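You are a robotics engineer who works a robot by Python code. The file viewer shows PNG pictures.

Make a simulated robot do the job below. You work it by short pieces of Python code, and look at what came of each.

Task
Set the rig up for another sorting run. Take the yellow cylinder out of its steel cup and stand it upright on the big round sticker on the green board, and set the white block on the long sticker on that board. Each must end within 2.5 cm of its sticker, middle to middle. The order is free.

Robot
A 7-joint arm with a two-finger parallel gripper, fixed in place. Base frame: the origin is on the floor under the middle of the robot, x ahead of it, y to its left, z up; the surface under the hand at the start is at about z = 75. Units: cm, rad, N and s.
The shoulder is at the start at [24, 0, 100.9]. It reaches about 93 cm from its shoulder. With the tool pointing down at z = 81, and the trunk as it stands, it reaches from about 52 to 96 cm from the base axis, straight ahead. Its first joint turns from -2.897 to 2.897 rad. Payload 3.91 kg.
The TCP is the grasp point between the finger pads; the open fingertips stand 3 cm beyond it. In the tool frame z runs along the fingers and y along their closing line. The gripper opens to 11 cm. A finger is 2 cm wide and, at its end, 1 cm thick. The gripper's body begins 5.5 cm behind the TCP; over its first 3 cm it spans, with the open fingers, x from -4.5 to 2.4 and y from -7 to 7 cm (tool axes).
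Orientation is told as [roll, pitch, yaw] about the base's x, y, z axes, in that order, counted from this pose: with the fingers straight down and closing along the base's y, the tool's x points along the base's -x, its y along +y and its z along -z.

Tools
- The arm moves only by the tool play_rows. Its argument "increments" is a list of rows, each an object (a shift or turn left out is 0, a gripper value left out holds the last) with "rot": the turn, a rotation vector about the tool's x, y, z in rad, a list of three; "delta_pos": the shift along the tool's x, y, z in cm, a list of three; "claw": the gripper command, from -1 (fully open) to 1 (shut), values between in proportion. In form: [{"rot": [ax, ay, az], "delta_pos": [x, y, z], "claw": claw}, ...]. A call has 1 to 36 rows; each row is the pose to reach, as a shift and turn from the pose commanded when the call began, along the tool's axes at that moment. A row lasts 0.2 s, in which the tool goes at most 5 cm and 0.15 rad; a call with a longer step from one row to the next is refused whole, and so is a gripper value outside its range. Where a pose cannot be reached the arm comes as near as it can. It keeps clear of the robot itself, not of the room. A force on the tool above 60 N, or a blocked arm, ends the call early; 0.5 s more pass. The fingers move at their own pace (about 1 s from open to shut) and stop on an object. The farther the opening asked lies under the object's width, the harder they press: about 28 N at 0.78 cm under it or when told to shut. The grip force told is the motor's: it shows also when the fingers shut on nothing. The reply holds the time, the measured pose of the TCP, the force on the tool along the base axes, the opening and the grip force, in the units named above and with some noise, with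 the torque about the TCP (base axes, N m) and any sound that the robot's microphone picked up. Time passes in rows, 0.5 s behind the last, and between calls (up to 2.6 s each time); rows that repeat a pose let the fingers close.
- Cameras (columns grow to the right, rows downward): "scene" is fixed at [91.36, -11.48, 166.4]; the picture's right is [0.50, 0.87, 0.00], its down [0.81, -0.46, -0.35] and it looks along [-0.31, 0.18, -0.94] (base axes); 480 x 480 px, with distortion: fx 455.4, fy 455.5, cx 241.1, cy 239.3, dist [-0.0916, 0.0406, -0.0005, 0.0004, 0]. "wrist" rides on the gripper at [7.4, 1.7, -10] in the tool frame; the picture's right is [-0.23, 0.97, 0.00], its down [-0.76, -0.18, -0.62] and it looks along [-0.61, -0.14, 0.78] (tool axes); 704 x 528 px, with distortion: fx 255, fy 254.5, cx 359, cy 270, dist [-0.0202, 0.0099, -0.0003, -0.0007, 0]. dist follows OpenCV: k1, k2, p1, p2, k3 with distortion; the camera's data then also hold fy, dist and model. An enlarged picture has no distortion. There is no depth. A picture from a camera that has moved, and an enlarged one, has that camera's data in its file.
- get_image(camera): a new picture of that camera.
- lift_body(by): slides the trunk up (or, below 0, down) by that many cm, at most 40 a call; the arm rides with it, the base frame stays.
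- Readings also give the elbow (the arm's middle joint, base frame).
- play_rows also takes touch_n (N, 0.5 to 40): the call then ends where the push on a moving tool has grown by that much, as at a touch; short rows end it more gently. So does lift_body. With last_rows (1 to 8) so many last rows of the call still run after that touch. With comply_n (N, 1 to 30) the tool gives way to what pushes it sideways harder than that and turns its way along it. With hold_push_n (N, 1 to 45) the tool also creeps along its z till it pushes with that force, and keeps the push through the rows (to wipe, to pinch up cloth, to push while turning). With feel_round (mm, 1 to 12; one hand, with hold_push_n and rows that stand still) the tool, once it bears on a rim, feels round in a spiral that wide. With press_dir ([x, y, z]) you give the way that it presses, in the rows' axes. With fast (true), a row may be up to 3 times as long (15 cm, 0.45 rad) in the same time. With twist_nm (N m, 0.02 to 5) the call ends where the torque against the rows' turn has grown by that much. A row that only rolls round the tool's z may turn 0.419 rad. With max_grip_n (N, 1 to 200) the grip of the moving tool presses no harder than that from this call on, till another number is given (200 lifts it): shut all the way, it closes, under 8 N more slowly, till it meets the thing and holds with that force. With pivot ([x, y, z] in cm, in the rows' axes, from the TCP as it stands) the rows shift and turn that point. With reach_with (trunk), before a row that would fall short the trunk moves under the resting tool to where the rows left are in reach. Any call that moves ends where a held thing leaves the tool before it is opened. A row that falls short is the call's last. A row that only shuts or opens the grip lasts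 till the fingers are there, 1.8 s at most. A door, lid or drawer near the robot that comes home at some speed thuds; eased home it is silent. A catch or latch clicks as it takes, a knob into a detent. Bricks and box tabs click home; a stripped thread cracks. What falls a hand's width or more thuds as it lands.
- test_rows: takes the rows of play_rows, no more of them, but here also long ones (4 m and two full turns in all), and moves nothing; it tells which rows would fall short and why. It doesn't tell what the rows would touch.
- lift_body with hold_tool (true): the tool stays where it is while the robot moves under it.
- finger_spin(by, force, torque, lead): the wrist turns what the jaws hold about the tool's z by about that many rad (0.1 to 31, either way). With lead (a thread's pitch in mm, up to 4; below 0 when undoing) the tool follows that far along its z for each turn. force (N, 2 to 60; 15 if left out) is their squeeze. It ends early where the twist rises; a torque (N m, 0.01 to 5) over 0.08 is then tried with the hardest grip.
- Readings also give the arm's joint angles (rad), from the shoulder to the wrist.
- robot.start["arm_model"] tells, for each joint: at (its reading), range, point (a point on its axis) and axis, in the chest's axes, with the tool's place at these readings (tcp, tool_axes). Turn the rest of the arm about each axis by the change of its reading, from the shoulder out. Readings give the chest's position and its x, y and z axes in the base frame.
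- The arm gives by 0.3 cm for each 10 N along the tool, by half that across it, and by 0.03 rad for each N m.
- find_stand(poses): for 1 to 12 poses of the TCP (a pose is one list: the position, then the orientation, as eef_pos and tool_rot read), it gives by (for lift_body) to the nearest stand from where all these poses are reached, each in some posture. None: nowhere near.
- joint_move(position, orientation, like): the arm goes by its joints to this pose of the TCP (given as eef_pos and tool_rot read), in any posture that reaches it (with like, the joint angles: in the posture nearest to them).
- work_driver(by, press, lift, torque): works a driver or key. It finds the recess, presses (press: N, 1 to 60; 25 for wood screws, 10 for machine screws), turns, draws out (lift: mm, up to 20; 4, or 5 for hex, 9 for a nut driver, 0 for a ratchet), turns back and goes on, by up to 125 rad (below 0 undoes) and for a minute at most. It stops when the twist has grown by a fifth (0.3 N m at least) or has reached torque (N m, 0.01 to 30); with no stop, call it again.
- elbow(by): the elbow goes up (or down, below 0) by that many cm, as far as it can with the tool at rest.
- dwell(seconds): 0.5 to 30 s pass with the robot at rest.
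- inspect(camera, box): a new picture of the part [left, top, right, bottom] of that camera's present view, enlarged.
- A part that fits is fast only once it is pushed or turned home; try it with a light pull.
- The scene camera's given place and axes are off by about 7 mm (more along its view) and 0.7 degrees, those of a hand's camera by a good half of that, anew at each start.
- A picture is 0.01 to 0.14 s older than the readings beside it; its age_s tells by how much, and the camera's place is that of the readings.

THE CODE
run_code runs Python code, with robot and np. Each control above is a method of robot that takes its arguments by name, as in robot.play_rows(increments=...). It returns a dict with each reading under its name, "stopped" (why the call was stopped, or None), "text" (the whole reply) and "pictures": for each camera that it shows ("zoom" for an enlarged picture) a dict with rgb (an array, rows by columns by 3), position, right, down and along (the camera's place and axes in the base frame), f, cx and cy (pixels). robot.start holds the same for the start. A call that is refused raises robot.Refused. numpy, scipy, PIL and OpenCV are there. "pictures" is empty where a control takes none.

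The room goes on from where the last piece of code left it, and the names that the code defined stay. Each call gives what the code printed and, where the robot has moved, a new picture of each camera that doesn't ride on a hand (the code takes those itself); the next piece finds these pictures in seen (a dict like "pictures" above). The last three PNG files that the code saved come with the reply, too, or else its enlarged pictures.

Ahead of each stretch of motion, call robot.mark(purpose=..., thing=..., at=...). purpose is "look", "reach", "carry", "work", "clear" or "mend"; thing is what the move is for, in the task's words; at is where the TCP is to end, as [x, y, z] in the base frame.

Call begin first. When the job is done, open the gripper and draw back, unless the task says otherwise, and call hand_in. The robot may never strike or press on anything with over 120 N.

Request:
begin()

```text
The code runs in /workdir/runs/start0.
t: 0.0
eef_pos: [57.0, 34.72, 104.36]
tool_rot: [-0.001, -0.001, 0.0]
contact_force: [-0.4, -1.1, 0.0]
wrist_torque: [0.0, -0.02, 0.0]
width: 11.01
grasp_force: 0.1
joint angles: [0.038, 1.775, -1.127, 1.674, -1.3, 1.977, -1.403]
elbow: [59.13, 1.86, 109.49]
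trunk travel left (down, up): [-52.4, 15.9]
chest position: [14.02, -0.07, 100.85]
chest axes: [[1.0, -0.0002, 0.0], [0.0002, 1.0, 0.0], [0.0, 0.0, 1.0]]
at 0 s; pictures: scene
```

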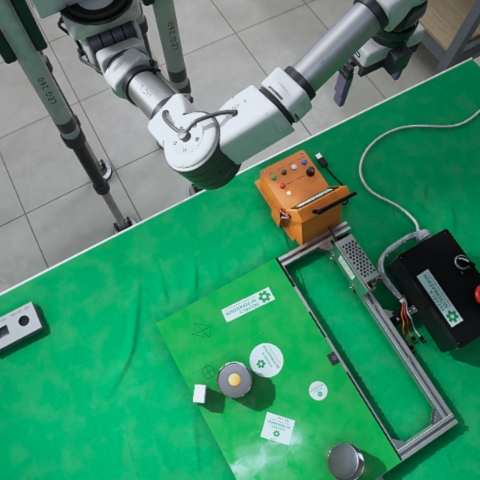

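```python
from PIL import Image
import cv2
print(robot.start.keys())
print(robot.start['arm_model'])
r=robot.get_image(camera='scene'); S=r['pictures']['scene']
print({k:v for k,v in S.items() if k!='rgb'})
z1=robot.inspect(camera='scene',box=[150,240,390,480])['pictures']['zoom']
print({k:v for k,v in z1.items() if k!='rgb'}, z1['rgb'].shape)
z2=robot.inspect(camera='scene',box=[185,335,285,435])['pictures']['zoom']
w=robot.get_image(camera='wrist')['pictures']['wrist']
print({k:v for k,v in w.items() if k!='rgb'})
Image.fromarray(z1['rgb']).save('z1.png');Image.fromarray(z2['rgb']).save('z2.png');Image.fromarray(w['rgb']).save('w.png')
```

```text
dict_keys(['stopped', 'text', 't', 'eef_pos', 'tool_rot', 'contact_force', 'wrist_torque', 'width', 'grasp_force', 'joint angles', 'elbow', 'trunk travel left (down, up)', 'chest position', 'chest axes', 'pictures', 'arm_model'])
{'at': [0.03752, 1.77552, -1.12801, 1.67395, -1.29992, 1.97798, -1.4029], 'range': [[-2.86234, 2.86234], [-1.15192, 2.16421], [-2.56563, 2.56563], [0.03491, 2.56563], [-2.86234, 2.86234], [-2.00713, 2.00713], [-3.00197, 3.00197]], 'point': [[10.0, 0.0, 10.0], [10.0, 0.0, 0.0], [20.57, -0.4, 2.2], [45.04, 1.87, 8.8], [46.68, 12.5, 14.23], [42.92, 34.66, 23.94], [42.92, 34.66, 16.94]], 'axis': [[0.0, 0.0, -1.0], [-0.0376, -0.9993, 0.0], [0.9784, -0.0368, 0.2033], [-0.1997, -0.4213, 0.8847], [-0.1535, 0.9051, 0.3964], [-0.9859, -0.1673, 0.0002], [-0.0003, 0.0004, -1.0]], 'slides': [False, False, False, False, False, False, False], 'tcp': [42.92, 34.66, 3.44], 'tool_axes': [[-1.0, -0.0002, 0.0003], [-0.0002, 1.0, 0.0004], [-0.0003, 0.0004, -1.0]]}
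{'position': array([ 91.36, -11.48, 166.4 ]), 'right': array([0.4963, 0.8682, 0.    ]), 'down': array([ 0.8122, -0.4643, -0.3532]), 'along': array([-0.3066,  0.1753, -0.9356]), 'f': 455.4, 'cx': 241.1, 'cy': 239.3, 'fy': 455.5, 'dist': array([-0.0916,  0.0406, -0.0005,  0.0004,  0.    ]), 'model': 'radial', 'age_s': 0.019}
{'position': array([ 91.36, -11.48, 166.4 ]), 'right': array([0.4963, 0.8682, 0.    ]), 'down': array([ 0.8122, -0.4643, -0.3532]), 'along': array([-0.3066,  0.1753, -0.9356]), 'f': 882.0, 'cx': 181.9, 'cy': -1.4, 'age_s': 0.019} (480, 480, 3)
{'position': array([ 49.5 ,  36.54, 114.35]), 'right': array([2.280e-01, 9.736e-01, 5.000e-04]), 'down': array([ 0.7611, -0.1785,  0.6236]), 'along': array([ 0.6073, -0.1418, -0.7818]), 'f': 255.0, 'cx': 359.0, 'cy': 270.0, 'fy': 254.5, 'dist': array([-0.0202,  0.0099, -0.0003, -0.0007,  0.    ]), 'model': 'radial', 'age_s': 0.038}
at 0 s; pictures: z1.png, z2.png, w.png
```

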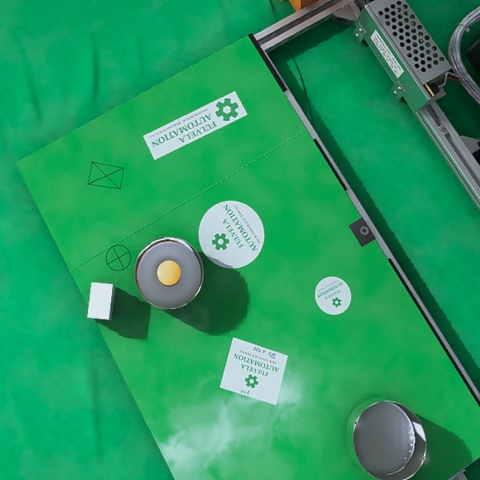

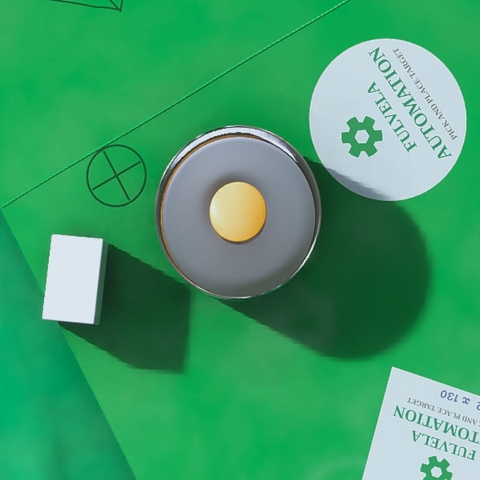

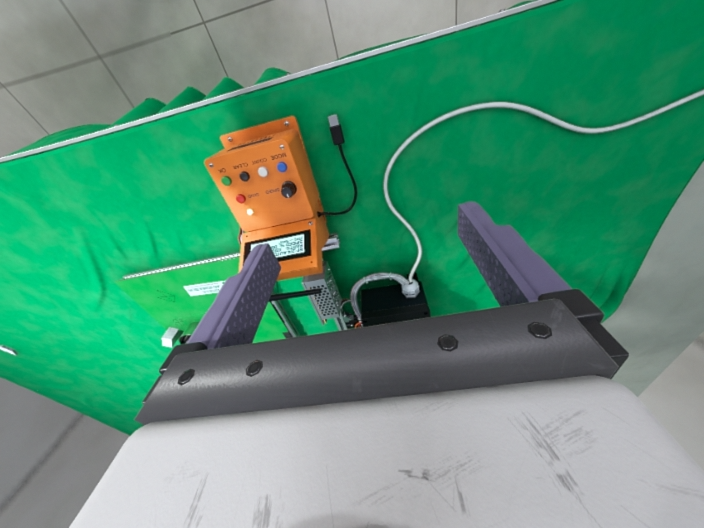

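```python
def ray(P,u,v):
    f=P['f'];fy=P.get('fy',f)
    if 'dist' in P and P['dist'] is not None:
        K=np.array([[f,0,P['cx']],[0,fy,P['cy']],[0,0,1]])
        x,y=cv2.undistortPoints(np.array([[[u,v]]],float),K,np.array(P['dist'])).ravel()
    else: x,y=(u-P['cx'])/f,(v-P['cy'])/fy
    d=x*np.array(P['right'])+y*np.array(P['down'])+np.array(P['along'])
    return np.array(P['position'],float),d/np.linalg.norm(d)
def onz(P,u,v,z):
    o,d=ray(P,u,v);return o+d*(z-o[2])/d[2]
def tri(*obs):
    A=np.zeros((3,3));b=np.zeros(3);R=[ray(*o) for o in obs]
    for o,d in R:
        M=np.eye(3)-np.outer(d,d);A+=M;b+=M@o
    p=np.linalg.solve(A,b)
    return p,[float(np.linalg.norm(np.cross(p-o,d))) for o,d in R]
def proj(P,p):
    q=np.array(p,float)-P['position'];c=np.array([q@P['right'],q@P['down'],q@P['along']])
    f=P['f'];fy=P.get('fy',f)
    K=np.array([[f,0,P['cx']],[0,fy,P['cy']],[0,0,1]])
    d=np.array(P['dist']) if P.get('dist') is not None else np.zeros(5)
    return cv2.projectPoints(c[None],np.zeros(3),np.zeros(3),K,d)[0].ravel()
np.set_printoptions(precision=2,suppress=True)
wz=robot.inspect(camera='wrist',box=[110,240,250,360])['pictures']['zoom']
wz2=robot.inspect(camera='wrist',box=[145,310,205,360])['pictures']['zoom']
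z3=robot.inspect(camera='scene',box=[150,250,290,390])['pictures']['zoom']
for n,p in (('a',wz),('b',wz2),('c',z3)):
    print(p['rgb'].shape,{k:v for k,v in p.items() if k!='rgb'});Image.fromarray(p['rgb']).save(n+'.png')
```

```text
(525, 704, 3) {'position': array([ 49.5 ,  36.54, 114.35]), 'right': array([0.23, 0.97, 0.  ]), 'down': array([ 0.76, -0.18,  0.62]), 'along': array([ 0.61, -0.14, -0.78]), 'f': 1102.6, 'cx': 1131.0, 'cy': 130.7, 'age_s': 0.038}
(525, 704, 3) {'position': array([ 49.5 ,  36.54, 114.35]), 'right': array([0.23, 0.97, 0.  ]), 'down': array([ 0.76, -0.18,  0.62]), 'along': array([ 0.61, -0.14, -0.78]), 'f': 2640.2, 'cx': 2270.7, 'cy': -417.9, 'age_s': 0.038}
(480, 480, 3) {'position': array([ 91.36, -11.48, 166.4 ]), 'right': array([0.5 , 0.87, 0.  ]), 'down': array([ 0.81, -0.46, -0.35]), 'along': array([-0.31,  0.18, -0.94]), 'f': 1538.6, 'cx': 312.5, 'cy': -36.3, 'age_s': 0.019}
at 0 s; pictures: a.png, b.png, c.png
```

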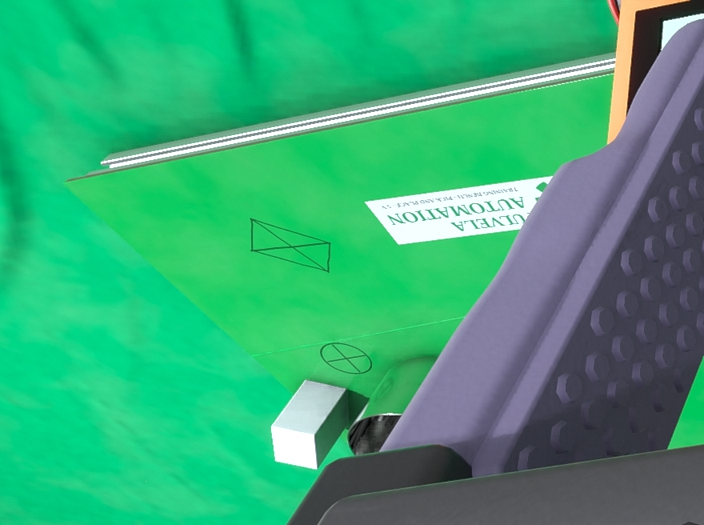

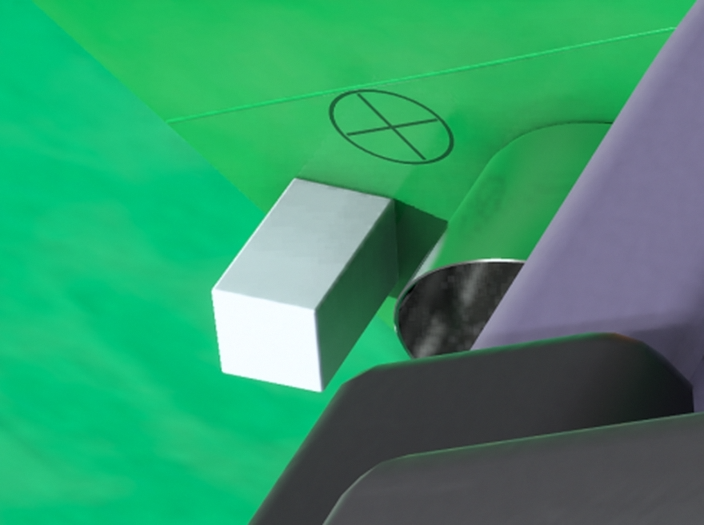

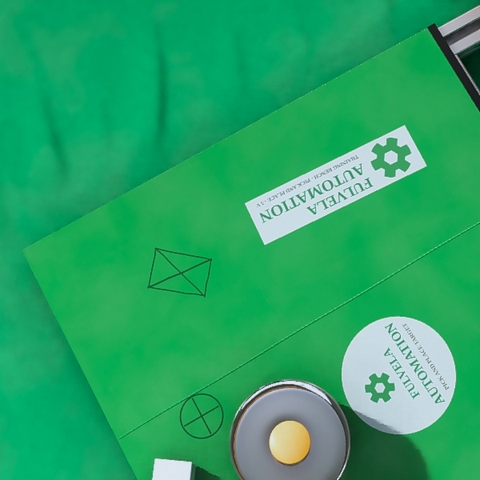

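```python
print('corner',tri((wz,65,181),(z3,23,250)))
print('X',tri((wz,292,246),(z3,181,272)))
print('circ',tri((wz2,392,126),(z2,116.5,175.5)))
print('st1',tri((wz,365,202),(z3,245,203)))
print('st2',tri((wz,399,244),(z3,264,245)))
print('seam',tri((wz2,167,122),(z3,119,438)))
# block top
for a,b in (((213,290),(52,235)),((316,309),(103,238)),((322,391),(94,323)),((221,372),(42,319))):
    print('top',tri((wz2,*a),(z2,*b)))
print('bot',tri((wz2,394,199),(z2,108,242)))
```

```text
corner (array([ 69.8 , -17.77,  77.22]), [0.6685039743147854, 0.6685039743148179])
X (array([ 75.46, -10.38,  77.43]), [0.6778780752565916, 0.6778780752566146])
circ (array([ 83.01, -13.11,  77.46]), [0.6493758450279516, 0.6493758450279706])
st1 (array([73.79, -5.24, 77.45]), [0.6922530086023955, 0.6922530086024069])
st2 (array([76.47, -5.45, 77.42]), [0.7045564967491414, 0.7045564967491518])
seam (array([ 81.78, -17.66,  77.5 ]), [0.6375999234540072, 0.6375999234540213])
top (array([ 84.01, -16.26,  80.43]), [0.6414112367481424, 0.6414112367481413])
top (array([ 85.08, -14.6 ,  80.42]), [0.6339639892585207, 0.6339639892585307])
top (array([ 87.61, -16.36,  80.47]), [0.6106110838480153, 0.6106110838480191])
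top (array([ 86.51, -18.02,  80.47]), [0.614857099468364, 0.6148570994683993])
bot (array([ 85.09, -14.6 ,  77.52]), [0.6551326459789563, 0.6551326459789621])
at 0 s; pictures: none, as the robot has not moved
```

```python
from scipy.spatial.transform import Rotation as Ro
from scipy.interpolate import CubicSpline, PchipInterpolator
R0=np.diag([-1.,1,-1])
def Rof(rpy): return Ro.from_euler('xyz',rpy).as_matrix()@R0
cmd={'p':np.array(robot.start['eef_pos'],float),'yaw':0.0,'w':11.0}
def claw(w): return float(np.clip(1-2*w/11,-1,1))
def mkrows(P,Y,W):
    Rc=Rof([0,0,cmd['yaw']]);rows=[]
    for p,y,w in zip(P,Y,W):
        rows.append({'delta_pos':(Rc.T@(np.array(p)-cmd['p'])).tolist(),'rot':Ro.from_matrix(Rc.T@Rof([0,0,y])).as_rotvec().tolist(),'claw':claw(w)})
    return rows
def bez(C,n,ease=True):
    C=np.array(C,float);t=np.linspace(0,1,400);from math import comb
    k=len(C)-1;B=sum(comb(k,i)*((1-t)**(k-i)*t**i)[:,None]*C[i] for i in range(k+1))
    L=np.r_[0,np.cumsum(np.linalg.norm(np.diff(B,axis=0),axis=1))]
    u=np.arange(1,n+1)/n;s=(1-np.cos(np.pi*u))/2 if ease else u
    return np.stack([np.interp(s*L[-1],L,B[:,j]) for j in range(3)],1),s
def play(P,Y,W,**kw):
    rows=mkrows(P,Y,W);r=robot.play_rows(increments=rows,**kw)
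    if r['stopped']: cmd.update(p=np.array(r['eef_pos'],float),yaw=r['tool_rot'][2],w=W[-1])
    else: cmd.update(p=np.array(P[-1],float),yaw=Y[-1],w=W[-1])
    print(r['text']);return r
goal=np.array([85.6,-16.3,88.0]);yaw=np.radians(-34)
P,s=bez([cmd['p'],[70,10,105],[85.6,-16.3,101],goal],24)
Y=s*yaw;W=11+(4.6-11)*s
print(np.linalg.norm(np.diff(P,axis=0),axis=1).max())
t=robot.test_rows(increments=mkrows(P,Y,W));print(t['text'])
print(robot.find_stand(poses=[[85.8,-16.3,81,0,0,yaw],[86.5,-9.3,81,0,0,yaw],[75,0,81,0,0,yaw],[86,-2,81,0,0,yaw],[86.5,-9.3,89,0,0,yaw]])['text'])
```

```text
4.21590622263256
every row is in reach
by: 0.0
at 0 s; pictures: scene
```

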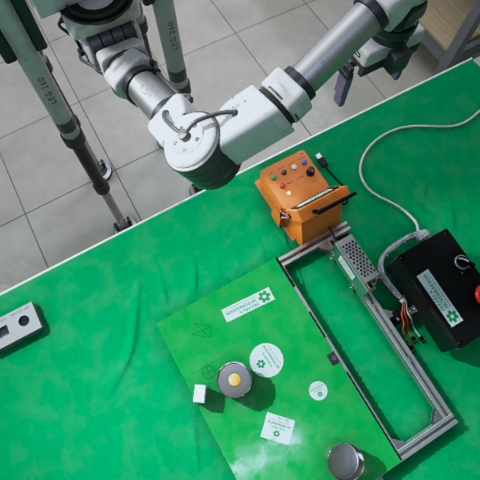

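```python
zc=robot.inspect(camera='scene',box=[210,330,290,410])['pictures']['zoom']
robot.mark(purpose='reach',thing='white block',at=[85.8,-16.3,81.0])
r=play(P,Y,W)
w1=robot.get_image(camera='wrist');print(w1['text']);w1=w1['pictures']['wrist']
Image.fromarray(w1['rgb']).save('w.png');Image.fromarray(zc['rgb']).save('zc.png')
```

```text
t: 5.3
eef_pos: [85.38, -16.24, 87.96]
tool_rot: [-0.003, 0.002, -0.596]
contact_force: [1.4, -0.7, -0.9]
wrist_torque: [0.02, -0.01, -0.03]
width: 4.56
grasp_force: 0.1
joint angles: [0.845, 1.693, -1.543, 1.161, -1.47, 1.646, -2.224]
elbow: [50.12, -24.06, 105.32]
joints allow a turn about the tool's z of: [5.236, -0.698]
trunk travel left (down, up): [-52.4, 15.9]
chest position: [14.05, -0.0, 100.94]
chest axes: [[1.0, 0.0, 0.0], [0.0, 1.0, 0.0], [0.0, 0.0, 1.0]]
taken
at 5 s; pictures: scene, w.png, zc.png
```

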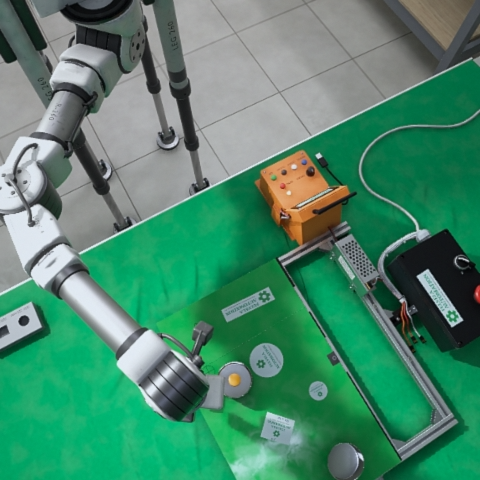

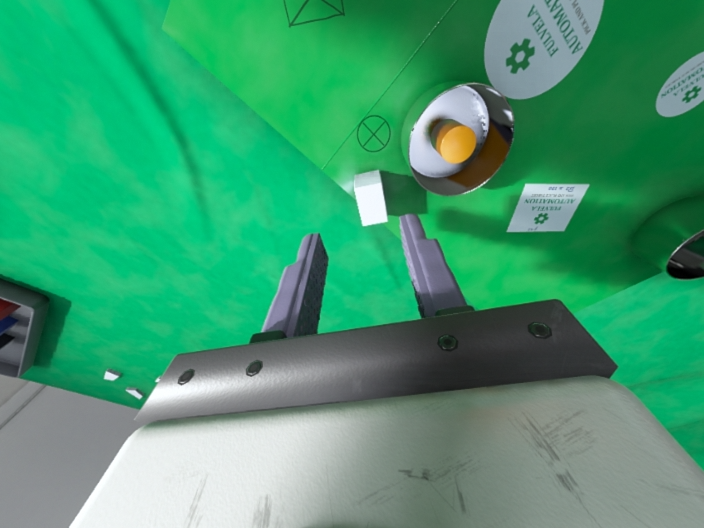

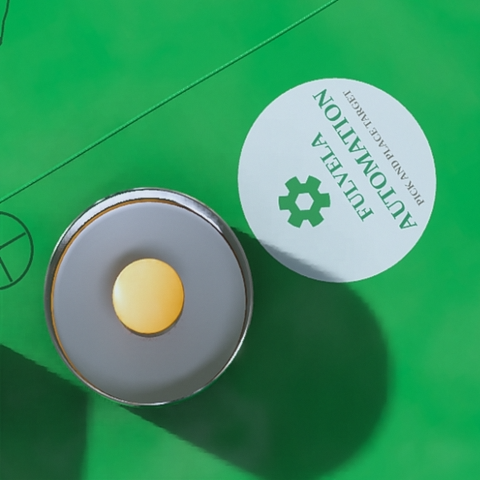

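```python
r1=r
a1=robot.inspect(camera='wrist',box=[385,70,545,205])['pictures']['zoom']
b1=robot.inspect(camera='wrist',box=[290,105,460,275])['pictures']['zoom']
c1=robot.inspect(camera='wrist',box=[335,160,410,235])['pictures']['zoom']
for n,p in (('a',a1),('b',b1),('c',c1)):
    print(p['rgb'].shape,{k:v for k,v in p.items() if k!='rgb'});Image.fromarray(p['rgb']).save(n+'.png')
```

```text
(525, 704, 3) {'position': array([ 80.29, -10.8 ,  98.03]), 'right': array([ 0.73,  0.68, -0.  ]), 'down': array([ 0.53, -0.57,  0.62]), 'along': array([ 0.42, -0.46, -0.78]), 'f': 974.6, 'cx': -57.7, 'cy': 773.9, 'age_s': 0.024}
(525, 704, 3) {'position': array([ 80.29, -10.8 ,  98.03]), 'right': array([ 0.73,  0.68, -0.  ]), 'down': array([ 0.53, -0.57,  0.62]), 'along': array([ 0.42, -0.46, -0.78]), 'f': 779.3, 'cx': 302.1, 'cy': 509.4, 'age_s': 0.024}
(525, 704, 3) {'position': array([ 80.29, -10.8 ,  98.03]), 'right': array([ 0.73,  0.68, -0.  ]), 'down': array([ 0.53, -0.57,  0.62]), 'along': array([ 0.42, -0.46, -0.78]), 'f': 1771.8, 'cx': 257.2, 'cy': 768.5, 'age_s': 0.024}
at 5 s; pictures: a.png, b.png, c.png
```

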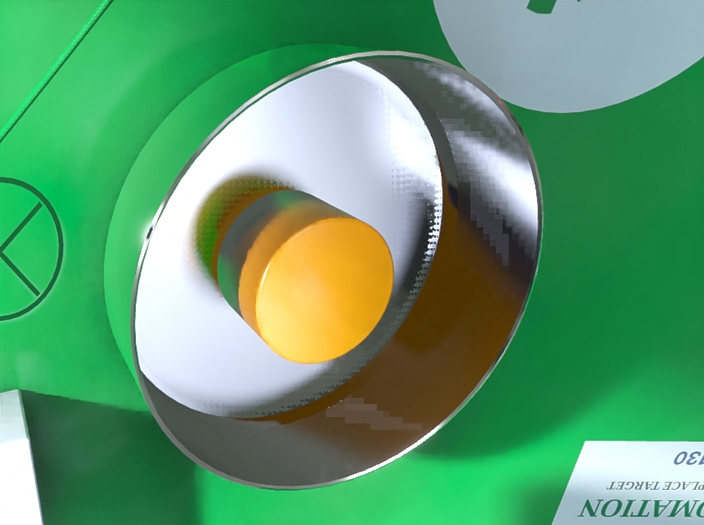

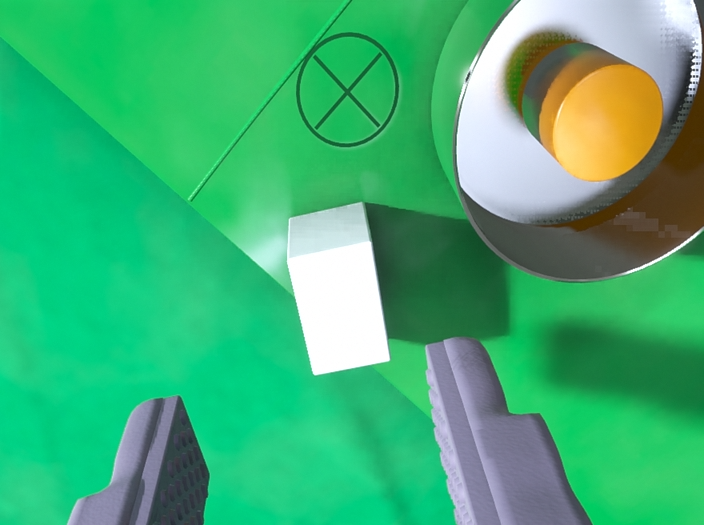

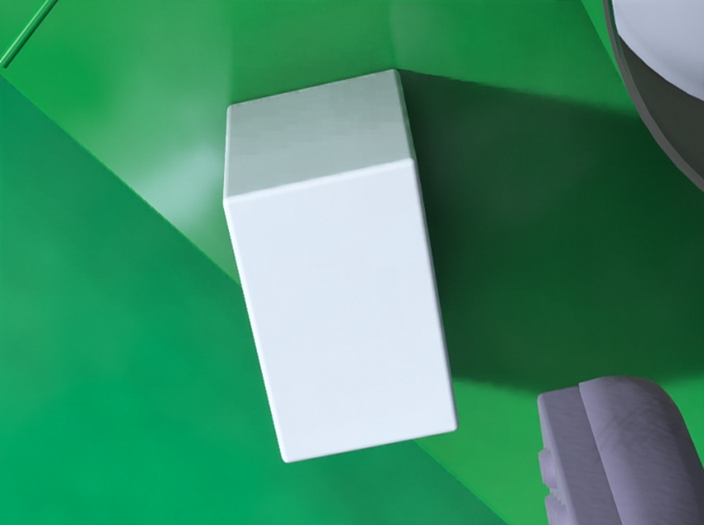

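```python
def t3(n,a,b,c):
    print(n,'w0-w1',*tri(a,c),'| s-w1',*tri(b,c))
t3('circ',(wz2,392,126),(z2,116.5,175.5),(b1,347,91))
t3('seam',(wz2,167,122),(z3,119,438),(b1,190,201))
t3('corner',(wz,65,181),(z3,23,250),(w1,162,28))
for a,b,c in (((213,290),(52,235),(224,201)),((316,309),(103,238),(414,158)),((322,391),(94,323),(457,430)),((221,372),(42,319),(284,463))):
    t3('top',(wz2,*a),(z2,*b),(c1,*c))
t3('bot',(wz2,394,199),(z2,108,242),(c1,398,69))
print(tri((wz2,295,179),(c1,228,105)))
R=Rof(r1['tool_rot']);p=np.array(r1['eef_pos'])
im=b1['rgb'].copy()
for sy in (-1,1):
  for x in (-1,1):
    for dy in (0,1):
        u=proj(b1,p+R@np.array([x,sy*(4.58/2+dy),3]));print(sy,x,dy,u);cv2.circle(im,tuple(int(round(q)) for q in u),2,(255,0,0),-1)
Image.fromarray(im).save('a.png')
```

```text
circ w0-w1 [ 83.59 -12.83  77.32] [0.007747187635429107, 0.007747187635435011] | s-w1 [ 82.94 -12.97  80.56] [0.47952012627801555, 0.479520126278004]
seam w0-w1 [ 82.38 -17.4   77.33] [0.018691594222021036, 0.01869159422200107] | s-w1 [ 81.84 -17.55  78.23] [0.6465957316851247, 0.6465957316851202]
corner w0-w1 [ 70.31 -17.39  77.12] [0.023896195876362658, 0.0238961958763741] | s-w1 [ 68.34 -18.51  73.29] [0.1599896398421735, 0.15998963984216108]
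top w0-w1 [ 84.56 -15.95  80.32] [0.004411188529087745, 0.004411188529068529] | s-w1 [ 83.94 -16.1   81.55] [0.5929186091446975, 0.5929186091446815]
top w0-w1 [ 85.67 -14.34  80.28] [0.004139083381713408, 0.0041390833817058215] | s-w1 [ 84.91 -14.45  82.18] [0.5157521771639647, 0.5157521771639634]
top w0-w1 [ 88.17 -16.11  80.34] [0.0006098266609388963, 0.0006098266609134367] | s-w1 [ 87.41 -16.21  81.59] [0.5183623123762569, 0.5183623123762684]
top w0-w1 [ 87.03 -17.69  80.38] [0.006476862471138351, 0.006476862471154973] | s-w1 [ 86.4  -17.86  81.23] [0.583816832815741, 0.5838168328157273]
bot w0-w1 [ 85.7  -14.34  77.37] [0.004306352370873336, 0.00430635237086321] | s-w1 [ 84.93 -14.44  79.62] [0.5189600896388286, 0.5189600896388367]
(array([ 84.56, -15.93,  77.41]), [0.013864496173413775, 0.01386449617339123])
-1 -1 0 [205.75 454.17]
-1 -1 1 [158.95 463.38]
-1 1 0 [173.54 368.11]
-1 1 1 [123.19 378.89]
1 -1 0 [431.11 409.83]
1 -1 1 [482.86 399.65]
1 1 0 [417.03 315.97]
1 1 1 [473.2  303.95]
at 5 s; pictures: a.png
```

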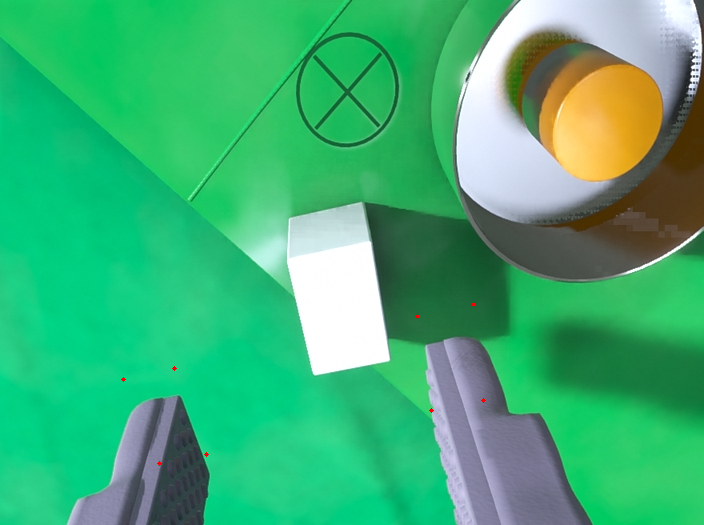

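```python
f1=robot.inspect(camera='wrist',box=[240,220,360,345])['pictures']['zoom']
f2=robot.inspect(camera='wrist',box=[375,200,495,325])['pictures']['zoom']
Image.fromarray(f1['rgb']).save('a.png');Image.fromarray(f2['rgb']).save('b.png')
L=cv2.resize(w['rgb'][230:370,150:290],None,fx=5,fy=5,interpolation=cv2.INTER_CUBIC)
Rr=cv2.resize(w['rgb'][190:330,445:585],None,fx=5,fy=5,interpolation=cv2.INTER_CUBIC)
Image.fromarray(np.hstack([L,Rr])).save('c.png')
from scipy.optimize import least_squares
def circ(P,pts,z):
    Q=np.array([onz(P,u,v,z)[:2] for u,v in pts])
    s=least_squares(lambda c:np.linalg.norm(Q-c[:2],axis=1)-c[2],[*Q.mean(0),1]);return s.x,np.abs(s.fun).max()
rim1=[(390,51),(542,222),(290,490),(132,325),(149,232),(490,88),(250,100),(450,416),(180,450)]
base1=[(104,280),(310,43),(150,138),(220,72),(115,345)]
top1=[(256,310),(345,217),(393,272),(310,363),(280,250),(370,332)]
bot1=[(217,265),(285,190),(240,213)]
print('base',circ(a1,base1,77.35))
for z in (80.5,81,81.35,81.7,82):print('rim',z,circ(a1,rim1,z))
for z in (80,80.5,81,81.35,81.7,82):print('top',z,circ(a1,top1,z))
for z in (77.4,77.7,78):print('bot',z,circ(a1,bot1,z))
print('scene rim',circ(zc,[(43,297),(148,188),(254,296),(150,406)],81.3),'top',circ(zc,[(112,296),(148,258),(184,296),(148,334)],80.5))
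print('scene block',np.mean([onz(z2,*q,80.33) for q in ((52,235),(103,238),(94,323),(42,319))],0))
```

```text
base (array([87.57, -9.31,  3.3 ]), np.float64(0.015952671030157628))
rim 80.5 (array([87.59, -9.29,  3.27]), np.float64(0.0306046175859378))
rim 81 (array([87.39, -9.33,  3.18]), np.float64(0.029731696330684176))
rim 81.35 (array([87.24, -9.36,  3.12]), np.float64(0.02912065144754905))
rim 81.7 (array([87.09, -9.39,  3.05]), np.float64(0.028509606568121626))
rim 82 (array([86.97, -9.42,  2.99]), np.float64(0.02798585381504637))
top 80 (array([87.67, -9.28,  1.13]), np.float64(0.017317039964184877))
top 80.5 (array([87.47, -9.32,  1.1 ]), np.float64(0.01683681150447347))
top 81 (array([87.26, -9.36,  1.06]), np.float64(0.01635658304236487))
top 81.35 (array([87.12, -9.39,  1.04]), np.float64(0.01602042311899954))
top 81.7 (array([86.97, -9.42,  1.02]), np.float64(0.01568426319614935))
top 82 (array([86.85, -9.44,  1.  ]), np.float64(0.015396126119224696))
bot 77.4 (array([87.53, -9.32,  1.11]), np.float64(1.7508572369706599e-10))
bot 77.7 (array([87.42, -9.34,  1.1 ]), np.float64(1.7243806382793991e-10))
bot 78 (array([87.32, -9.36,  1.08]), np.float64(1.697935125832828e-10))
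scene rim (array([86.36, -9.99,  3.2 ]), np.float64(0.01893966007081227)) top (array([86.31, -9.99,  1.12]), np.float64(0.005405659076175073))
scene block [ 85.3  -16.71  80.33]
at 5 s; pictures: a.png, b.png, c.png
```

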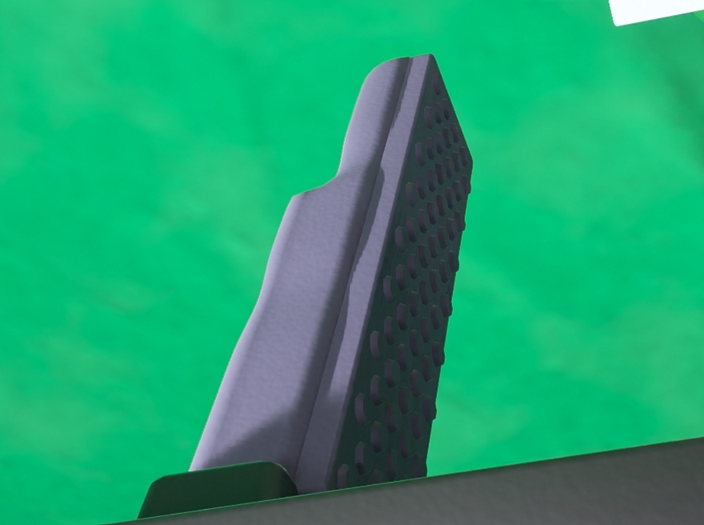

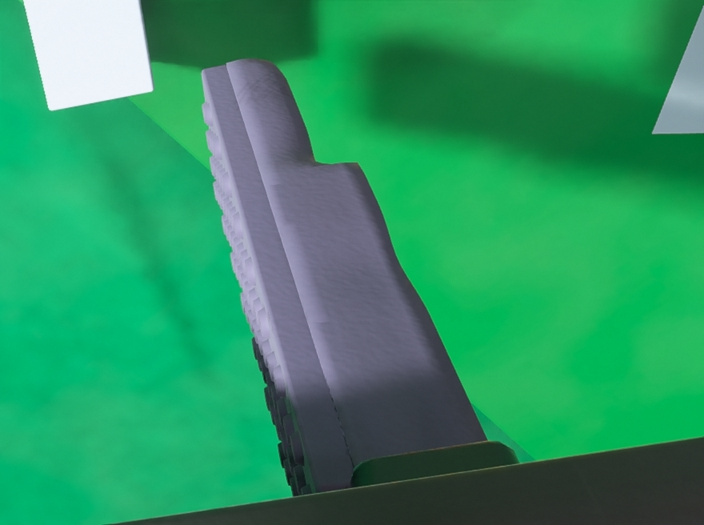

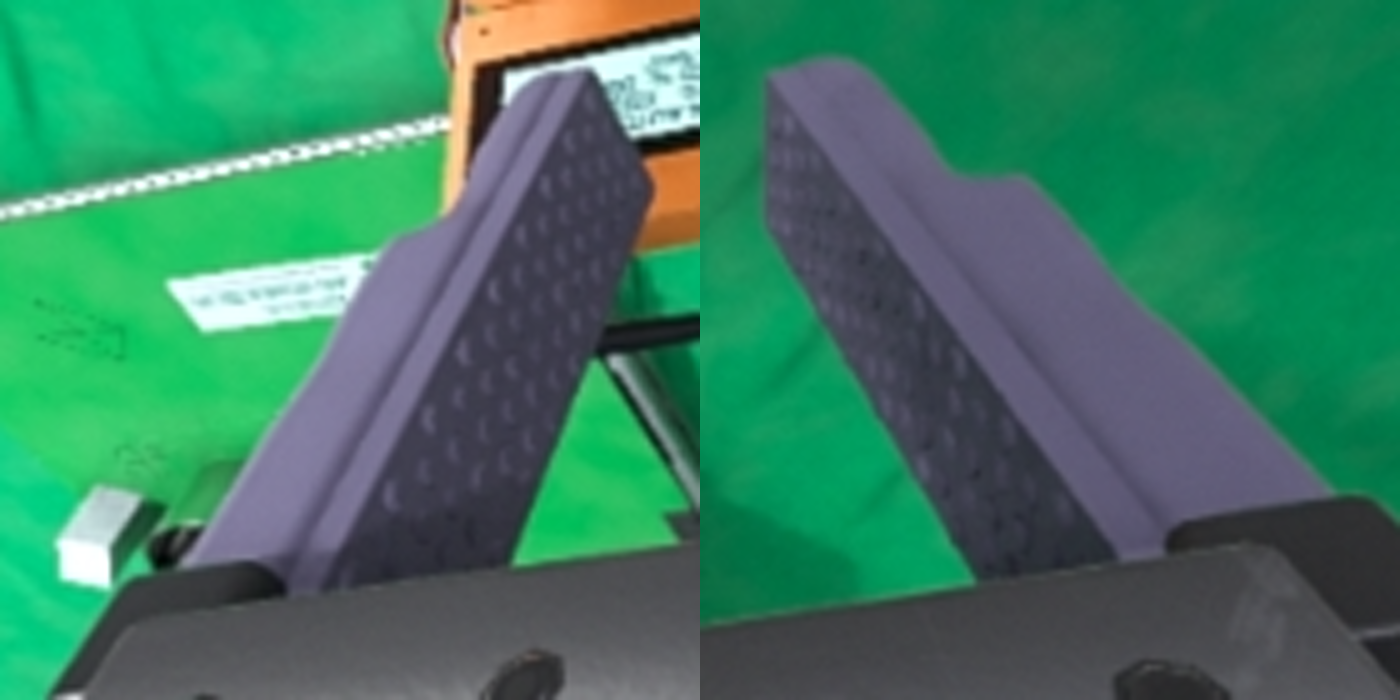

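```python
def intool(P,rd,dy=0):
    R=Rof(rd['tool_rot']);p=np.array(rd['eef_pos']);Q=dict(P)
    Q['position']=R.T@(P['position']-p)-np.array([0,dy,0])
    for k in('right','down','along'):Q[k]=R.T@P[k]
    return Q
print(intool(w,robot.start)['position'],intool(w1,r1)['position'])
Wn=intool(w,robot.start)
def nom(P,dy=0):
    Q=dict(P)
    for k in('right','down','along'):Q[k]=Wn[k]
    Q['position']=np.array([7.4,1.735-dy,-10]);return Q
Lp=lambda u,v:(150+(u+.5)/5-.5,230+(v+.5)/5-.5);Rp=lambda u,v:(445+(u-700+.5)/5-.5,190+(v+.5)/5-.5)
print('L near',tri((nom(w,-5.5),*Lp(590,67)),(nom(f1,-2.29),432,54)))
print('L far',tri((nom(w,-5.5),*Lp(655,185)),(nom(f1,-2.29),473,160)))
print('R near',tri((nom(w,5.5),*Rp(767,71)),(nom(f2,2.29),201,70)))
def ony(P,u,v,y):
    o,d=ray(P,u,v);return o+d*(y-o[1])/d[1]
def onx(P,u,v,x):
    o,d=ray(P,u,v);return o+d*(x-o[0])/d[0]
print('R far',ony(nom(w,5.5),*Rp(766,222),0.1))
print('R edge near',ony(nom(w,5.5),*Rp(1118,558),0.1),'far',ony(nom(w,5.5),*Rp(977,578),0.1))
print('L edge near',ony(nom(w,-5.5),*Lp(322,590),-0.1),'far',ony(nom(w,-5.5),*Lp(514,562),-0.1))
print('R step',tri((nom(w,5.5),*Rp(1030,178)),(nom(f2,2.29),358,163)))
print('L step',tri((nom(w,-5.5),*Lp(392,240)),(nom(f1,-2.29),292,196)))
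print('R step in',tri((nom(w,5.5),*Rp(955,175)),(nom(f2,2.29),316,163)))
```

```text
[  7.49   1.81 -10.  ] [  7.29   1.61 -10.06]
L near (array([0.66, 0.08, 2.87]), [0.017504180147256732, 0.01750418014725542])
L far (array([-1.19,  0.09,  2.87]), [0.027475430171124846, 0.027475430171125744])
R near (array([0.57, 0.16, 2.97]), [0.010620738132721344, 0.010620738132721054])
R far [-1.22  0.1   2.79]
R edge near [ 0.65  0.1  -4.42] far [-1.23  0.1  -2.86]
L edge near [ 0.48 -0.1  -4.23] far [-1.48 -0.1  -2.6 ]
R step (array([ 0.64,  1.52, -0.05]), [0.014856009504155634, 0.014856009504153724])
L step (array([ 0.63, -1.34,  0.1 ]), [0.007439952064666606, 0.007439952064667583])
R step in (array([0.35, 1.17, 0.59]), [0.018105059993362444, 0.018105059993362562])
at 5 s; pictures: none, as the robot has not moved
```

```python
CAM=np.array([7.4,1.735,-10.]);COR=np.array([0.3,-0.1,0.1])
Mc=np.stack([Wn['right'],Wn['down'],Wn['along']],1)
def campose(P):
    R=np.stack([P['right'],P['down'],P['along']],1)@Mc.T
    return P['position']-R@CAM,R
pc,Rc=campose(w1);print(pc)
cmd['p']=pc.copy()
blk=np.array([86.36,-16.02,80.33])+Rc@COR;print(blk)
g=np.array([blk[0],blk[1],81.1]);yb=np.radians(-35)
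P,s=bez([cmd['p'],[g[0],g[1],86.5],[g[0],g[1],85],g],12)
Y=cmd['yaw']+(yb-cmd['yaw'])*np.minimum(1,s*2);W=np.full(12,3.3)
robot.mark(purpose='reach',thing='white block',at=g.tolist())
r=play(P,Y,W,touch_n=8)
w2=robot.get_image(camera='wrist')['pictures']['wrist'];Image.fromarray(w2['rgb']).save('a.png')
if not r['stopped']:
    r=play([g],[yb],[0],max_grip_n=15)
    w3=robot.get_image(camera='wrist')['pictures']['wrist'];Image.fromarray(w3['rgb']).save('b.png')
    print(campose(w2)[0],campose(w3)[0])
```

```text
[ 85.42 -16.39  88.02]
[ 86.06 -15.93  80.23]
t: 8.9
eef_pos: [86.1, -15.79, 80.9]
tool_rot: [-0.004, 0.0, -0.613]
contact_force: [-0.4, -0.7, 0.1]
wrist_torque: [0.03, 0.01, -0.01]
width: 3.25
grasp_force: 0.0
joint angles: [0.827, 1.604, -1.606, 1.155, -1.525, 1.555, -2.201]
elbow: [50.86, -24.11, 101.9]
joints allow a turn about the tool's z of: [5.236, -0.698]
trunk travel left (down, up): [-52.4, 15.9]
chest position: [14.05, -0.0, 100.94]
chest axes: [[1.0, 0.0, 0.0], [0.0, 1.0, 0.0], [0.0, 0.0, 1.0]]
t: 10.3
eef_pos: [86.1, -15.79, 80.9]
tool_rot: [-0.004, 0.0, -0.613]
contact_force: [-0.5, 0.2, 0.0]
mean force: [-0.27, -0.31, 0.01]
wrist_torque: [0.01, 0.0, -0.03]
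width: 1.9
grasp_force: 13.0
joint angles: [0.827, 1.604, -1.606, 1.155, -1.525, 1.555, -2.201]
elbow: [50.86, -24.11, 101.9]
joints allow a turn about the tool's z of: [5.236, -0.698]
trunk travel left (down, up): [-52.4, 15.9]
chest position: [14.05, -0.0, 100.94]
chest axes: [[1.0, 0.0, 0.0], [0.0, 1.0, 0.0], [0.0, 0.0, 1.0]]
[ 86.22 -15.81  81.02] [ 86.23 -15.81  81.03]
at 10 s; pictures: scene, a.png, b.png
```

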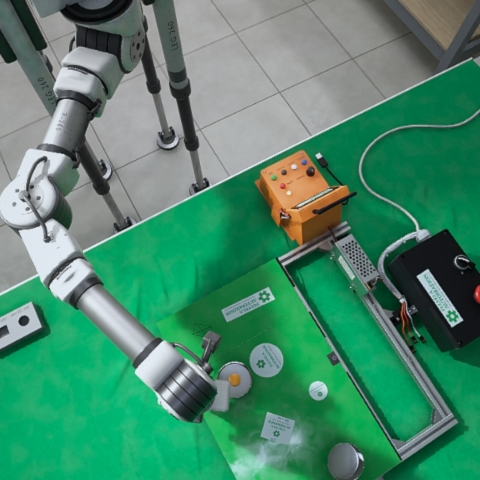

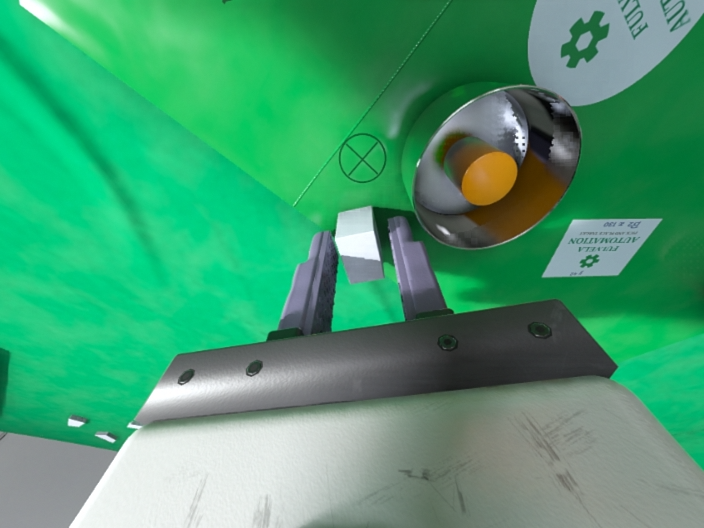

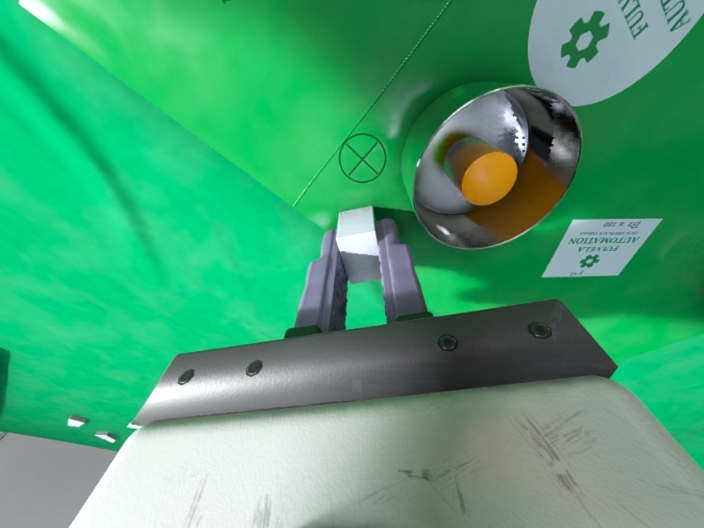

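```python
a3=robot.inspect(camera='wrist',box=[385,70,605,260])['pictures']['zoom']
b3=robot.inspect(camera='wrist',box=[280,120,440,300])['pictures']['zoom']
off=np.array([0.76,0.78,0])
cs=np.array([onz(z3,*q,77.3) for q in ((245,203),(264,245),(427,167),(406,124))])+off
ls=cs.mean(0);print(cs,ls)
rs=np.r_[circ(zc,[(238,180),(337,78),(436,180),(337,282)],77.3)[0][:2],77.3]+off;print('round',rs)
g2=np.array([ls[0],ls[1],82.0])
P,s=bez([cmd['p'],cmd['p']+[-0.3,-0.3,8],g2+[0,0,7],g2],15)
print(P)
robot.mark(purpose='carry',thing='white block',at=[ls[0],ls[1],81.0])
r=play(P,np.full(15,yb),np.zeros(15))
w4=robot.get_image(camera='wrist')['pictures']['wrist'];Image.fromarray(w4['rgb']).save('c.png')
Image.fromarray(a3['rgb']).save('a.png');Image.fromarray(b3['rgb']).save('b.png')
print(campose(w4)[0])
```

```text
[[73.95 -4.85 77.3 ]
 [76.64 -5.08 77.3 ]
 [77.39  5.5  77.3 ]
 [74.54  5.76 77.3 ]] [75.63  0.33 77.3 ]
round [86.76 -2.04 77.3 ]
[[ 86.04 -15.94  81.37]
 [ 85.95 -15.87  82.16]
 [ 85.66 -15.51  83.36]
 [ 85.03 -14.61  84.68]
 [ 84.07 -13.17  85.82]
 [ 82.87 -11.31  86.63]
 [ 81.54  -9.21  87.08]
 [ 80.18  -7.03  87.17]
 [ 78.85  -4.9   86.9 ]
 [ 77.66  -2.97  86.29]
 [ 76.68  -1.38  85.36]
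 [ 76.02  -0.31  84.19]
 [ 75.71   0.2   83.05]
 [ 75.64   0.32  82.27]
 [ 75.63   0.33  82.  ]]
t: 13.6
eef_pos: [75.8, 0.49, 81.81]
tool_rot: [-0.004, 0.0, -0.613]
contact_force: [0.5, 0.2, 0.1]
wrist_torque: [-0.02, 0.0, 0.03]
width: 1.9
grasp_force: 12.8
joint angles: [0.862, 1.646, -1.597, 1.742, -1.499, 1.534, -1.651]
elbow: [49.68, -24.78, 103.52]
joints allow a turn about the tool's z of: [4.712, -1.222]
trunk travel left (down, up): [-52.4, 15.9]
chest position: [14.05, -0.0, 100.94]
chest axes: [[1.0, 0.0, 0.0], [0.0, 1.0, 0.0], [0.0, 0.0, 1.0]]
[75.71  0.49 81.95]
at 14 s; pictures: scene, c.png, a.png, b.png
```

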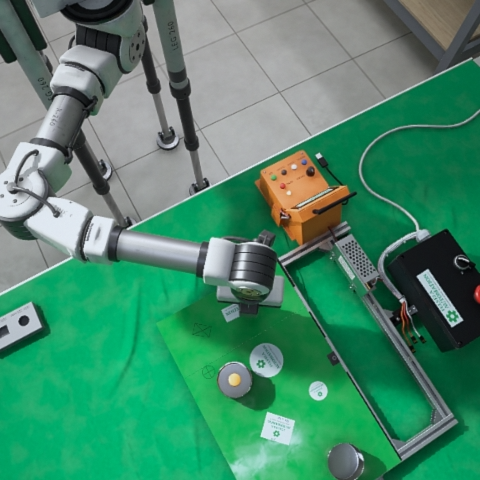

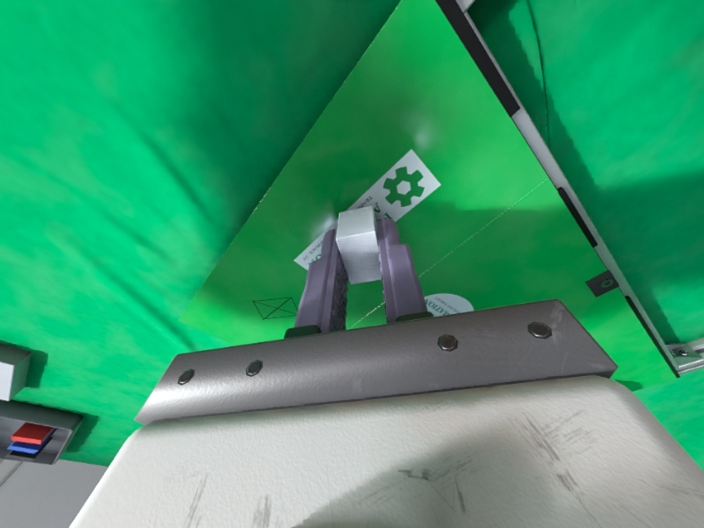

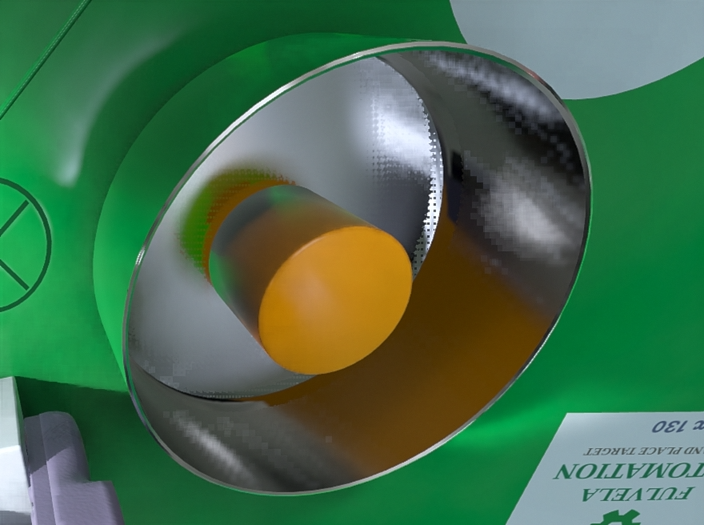

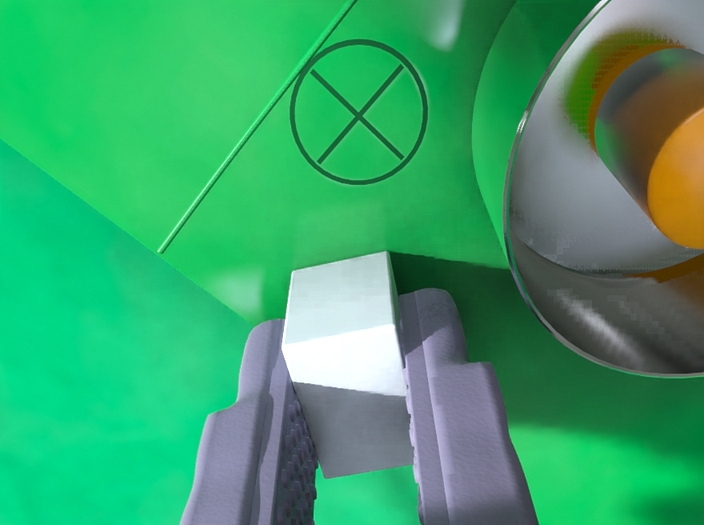

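```python
Rc=campose(w4)[1];c=Rc@COR
q=[onz(w4,*u,77.35)+c for u in ((294,260),(441,185),(412,149))];print(q,(q[0]+q[1])/2)
print('circ',tri((b3,360,115),(b1,347,91)),tri((b3,360,115),(wz2,392,126)),onz(b3,360,115,77.33))
print('seam',tri((b3,160,252),(b1,190,201)),onz(b3,160,252,77.33))
rim3=[(440,42),(593,190),(283,495),(122,335),(540,76),(270,96),(520,372),(175,455)]
top3=[(259,320),(358,226),(412,278),(315,375),(290,255),(385,338)]
base3=[(92,262),(330,33),(150,120),(230,60)]
print('base',circ(a3,base3,77.35))
for z in (80,80.3,80.5,80.8):print(z,'rim',circ(a3,rim3,z)[0],circ(a1,rim1,z)[0],'top',circ(a3,top3,z)[0],circ(a1,top1,z)[0])
```

```text
[array([74.02, -4.8 , 77.25]), array([77.43,  5.47, 77.25]), array([74.7 ,  5.63, 77.25])] [75.73  0.33 77.25]
circ (array([ 83.8 , -12.89,  76.5 ]), [0.09344534016020582, 0.09344534016022085]) (array([ 83.66, -12.76,  77.34]), [0.09254796159364465, 0.09254796159362116]) [ 83.74 -12.71  77.33]
seam (array([ 82.53, -17.63,  76.59]), [0.054781415081476596, 0.05478141508146008]) [ 82.51 -17.25  77.33]
base (array([87.73, -9.27,  3.3 ]), np.float64(0.03002686839210833))
80 rim [88.11 -9.15  3.47] [87.8  -9.25  3.37] top [87.9  -9.2   1.16] [87.67 -9.28  1.13]
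80.3 rim [87.93 -9.18  3.37] [87.68 -9.27  3.31] top [87.72 -9.23  1.13] [87.55 -9.3   1.11]
80.5 rim [87.8  -9.2   3.31] [87.59 -9.29  3.27] top [87.6  -9.25  1.11] [87.47 -9.32  1.1 ]
80.8 rim [87.61 -9.23  3.22] [87.47 -9.32  3.22] top [87.42 -9.27  1.07] [87.34 -9.34  1.08]
at 14 s; pictures: none, as the robot has not moved
```

```python
P=[[ls[0],ls[1],z] for z in (81.7,81.4,81.2,81.08,80.98)]
r=play(P,[yb]*5,[0]*5,touch_n=3)
w5=robot.get_image(camera='wrist')['pictures']['wrist'];Image.fromarray(w5['rgb']).save('c.png');print(campose(w5)[0])
```

```text
t: 14.9
eef_pos: [75.76, 0.49, 80.96]
tool_rot: [-0.004, 0.0, -0.613]
contact_force: [0.2, 0.8, 2.9]
wrist_torque: [0.02, -0.02, 0.0]
width: 1.9
grasp_force: 13.1
joint angles: [0.862, 1.634, -1.611, 1.742, -1.513, 1.522, -1.651]
elbow: [50.32, -25.01, 103.26]
joints allow a turn about the tool's z of: [4.712, -1.222]
trunk travel left (down, up): [-52.4, 15.9]
chest position: [14.04, -0.0, 100.95]
chest axes: [[1.0, 0.0, 0.0002], [0.0, 1.0, 0.0], [-0.0002, 0.0, 1.0]]
[75.82  0.46 80.93]
at 15 s; pictures: scene, c.png
```

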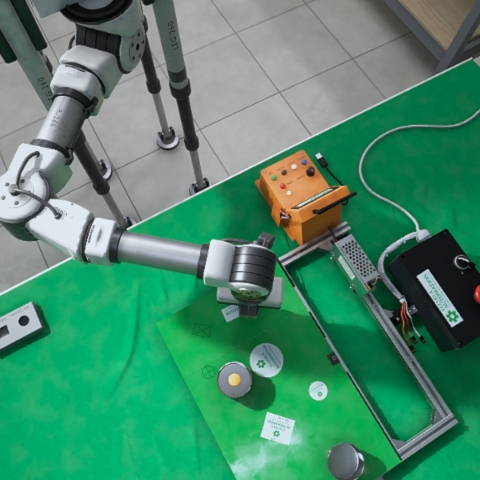

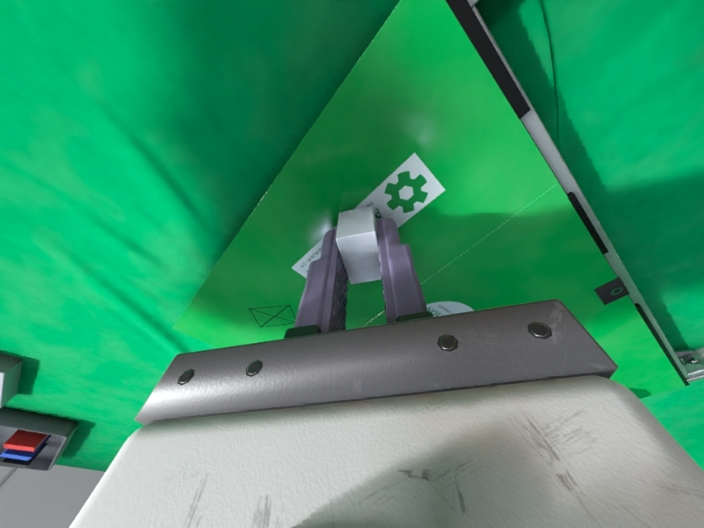

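```python
p0=cmd['p'].copy()
robot.mark(purpose='clear',thing='white block',at=p0.tolist())
r=play([p0],[yb],[3.2])
assert r['width']>2.9
h=np.array([87.2,-9.33,84.7])
P,s=bez([p0,p0+[0,0,7],p0+[0,0,8.5],h+[0,0,5.5],h],16)
print(P)
robot.mark(purpose='reach',thing='yellow cylinder',at=[87.3,-9.2,81.4])
r=play(P,[yb]*16,[3.2]*16)
w6=robot.get_image(camera='wrist')['pictures']['wrist'];Image.fromarray(w6['rgb']).save('a.png');print(campose(w6)[0])
a6=robot.inspect(camera='wrist',box=[275,160,445,310])['pictures']['zoom'];Image.fromarray(a6['rgb']).save('b.png');print(campose(a6)[0])
```

```text
t: 15.7
eef_pos: [75.74, 0.34, 80.93]
tool_rot: [-0.004, 0.0, -0.613]
contact_force: [0.7, 0.6, -0.1]
mean force: [0.06, -0.15, 1.06]
wrist_torque: [0.03, 0.0, -0.02]
width: 3.22
grasp_force: 0.1
joint angles: [0.862, 1.634, -1.613, 1.742, -1.515, 1.52, -1.651]
elbow: [50.04, -25.1, 102.79]
joints allow a turn about the tool's z of: [4.712, -1.222]
trunk travel left (down, up): [-52.4, 15.9]
chest position: [14.05, -0.0, 100.94]
chest axes: [[1.0, 0.0, 0.0001], [0.0, 1.0, 0.0], [-0.0001, 0.0, 1.0]]
[[75.63  0.33 81.19]
 [75.63  0.33 81.82]
 [75.65  0.32 82.85]
 [75.73  0.24 84.22]
 [76.08 -0.04 85.83]
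 [76.99 -0.81 87.3 ]
 [78.42 -2.   88.2 ]
 [80.05 -3.36 88.6 ]
 [81.7  -4.74 88.64]
 [83.29 -6.06 88.42]
 [84.71 -7.25 87.96]
 [85.88 -8.23 87.27]
 [86.7  -8.91 86.4 ]
 [87.09 -9.24 85.53]
 [87.19 -9.32 84.91]
 [87.2  -9.33 84.7 ]]
t: 19.2
eef_pos: [87.14, -9.32, 84.69]
tool_rot: [-0.004, 0.0, -0.613]
contact_force: [-0.8, -0.9, 0.2]
wrist_torque: [0.01, -0.02, 0.02]
width: 3.22
grasp_force: 0.1
joint angles: [0.726, 1.66, -1.587, 1.157, -1.484, 1.593, -2.096]
elbow: [53.5, -21.18, 103.99]
joints allow a turn about the tool's z of: [5.061, -0.873]
trunk travel left (down, up): [-52.4, 15.9]
chest position: [14.05, -0.0, 100.94]
chest axes: [[1.0, 0.0, 0.0001], [0.0, 1.0, 0.0], [-0.0001, 0.0, 1.0]]
[87.37 -9.22 84.63]
[87.37 -9.22 84.63]
at 19 s; pictures: scene, a.png, b.png
```

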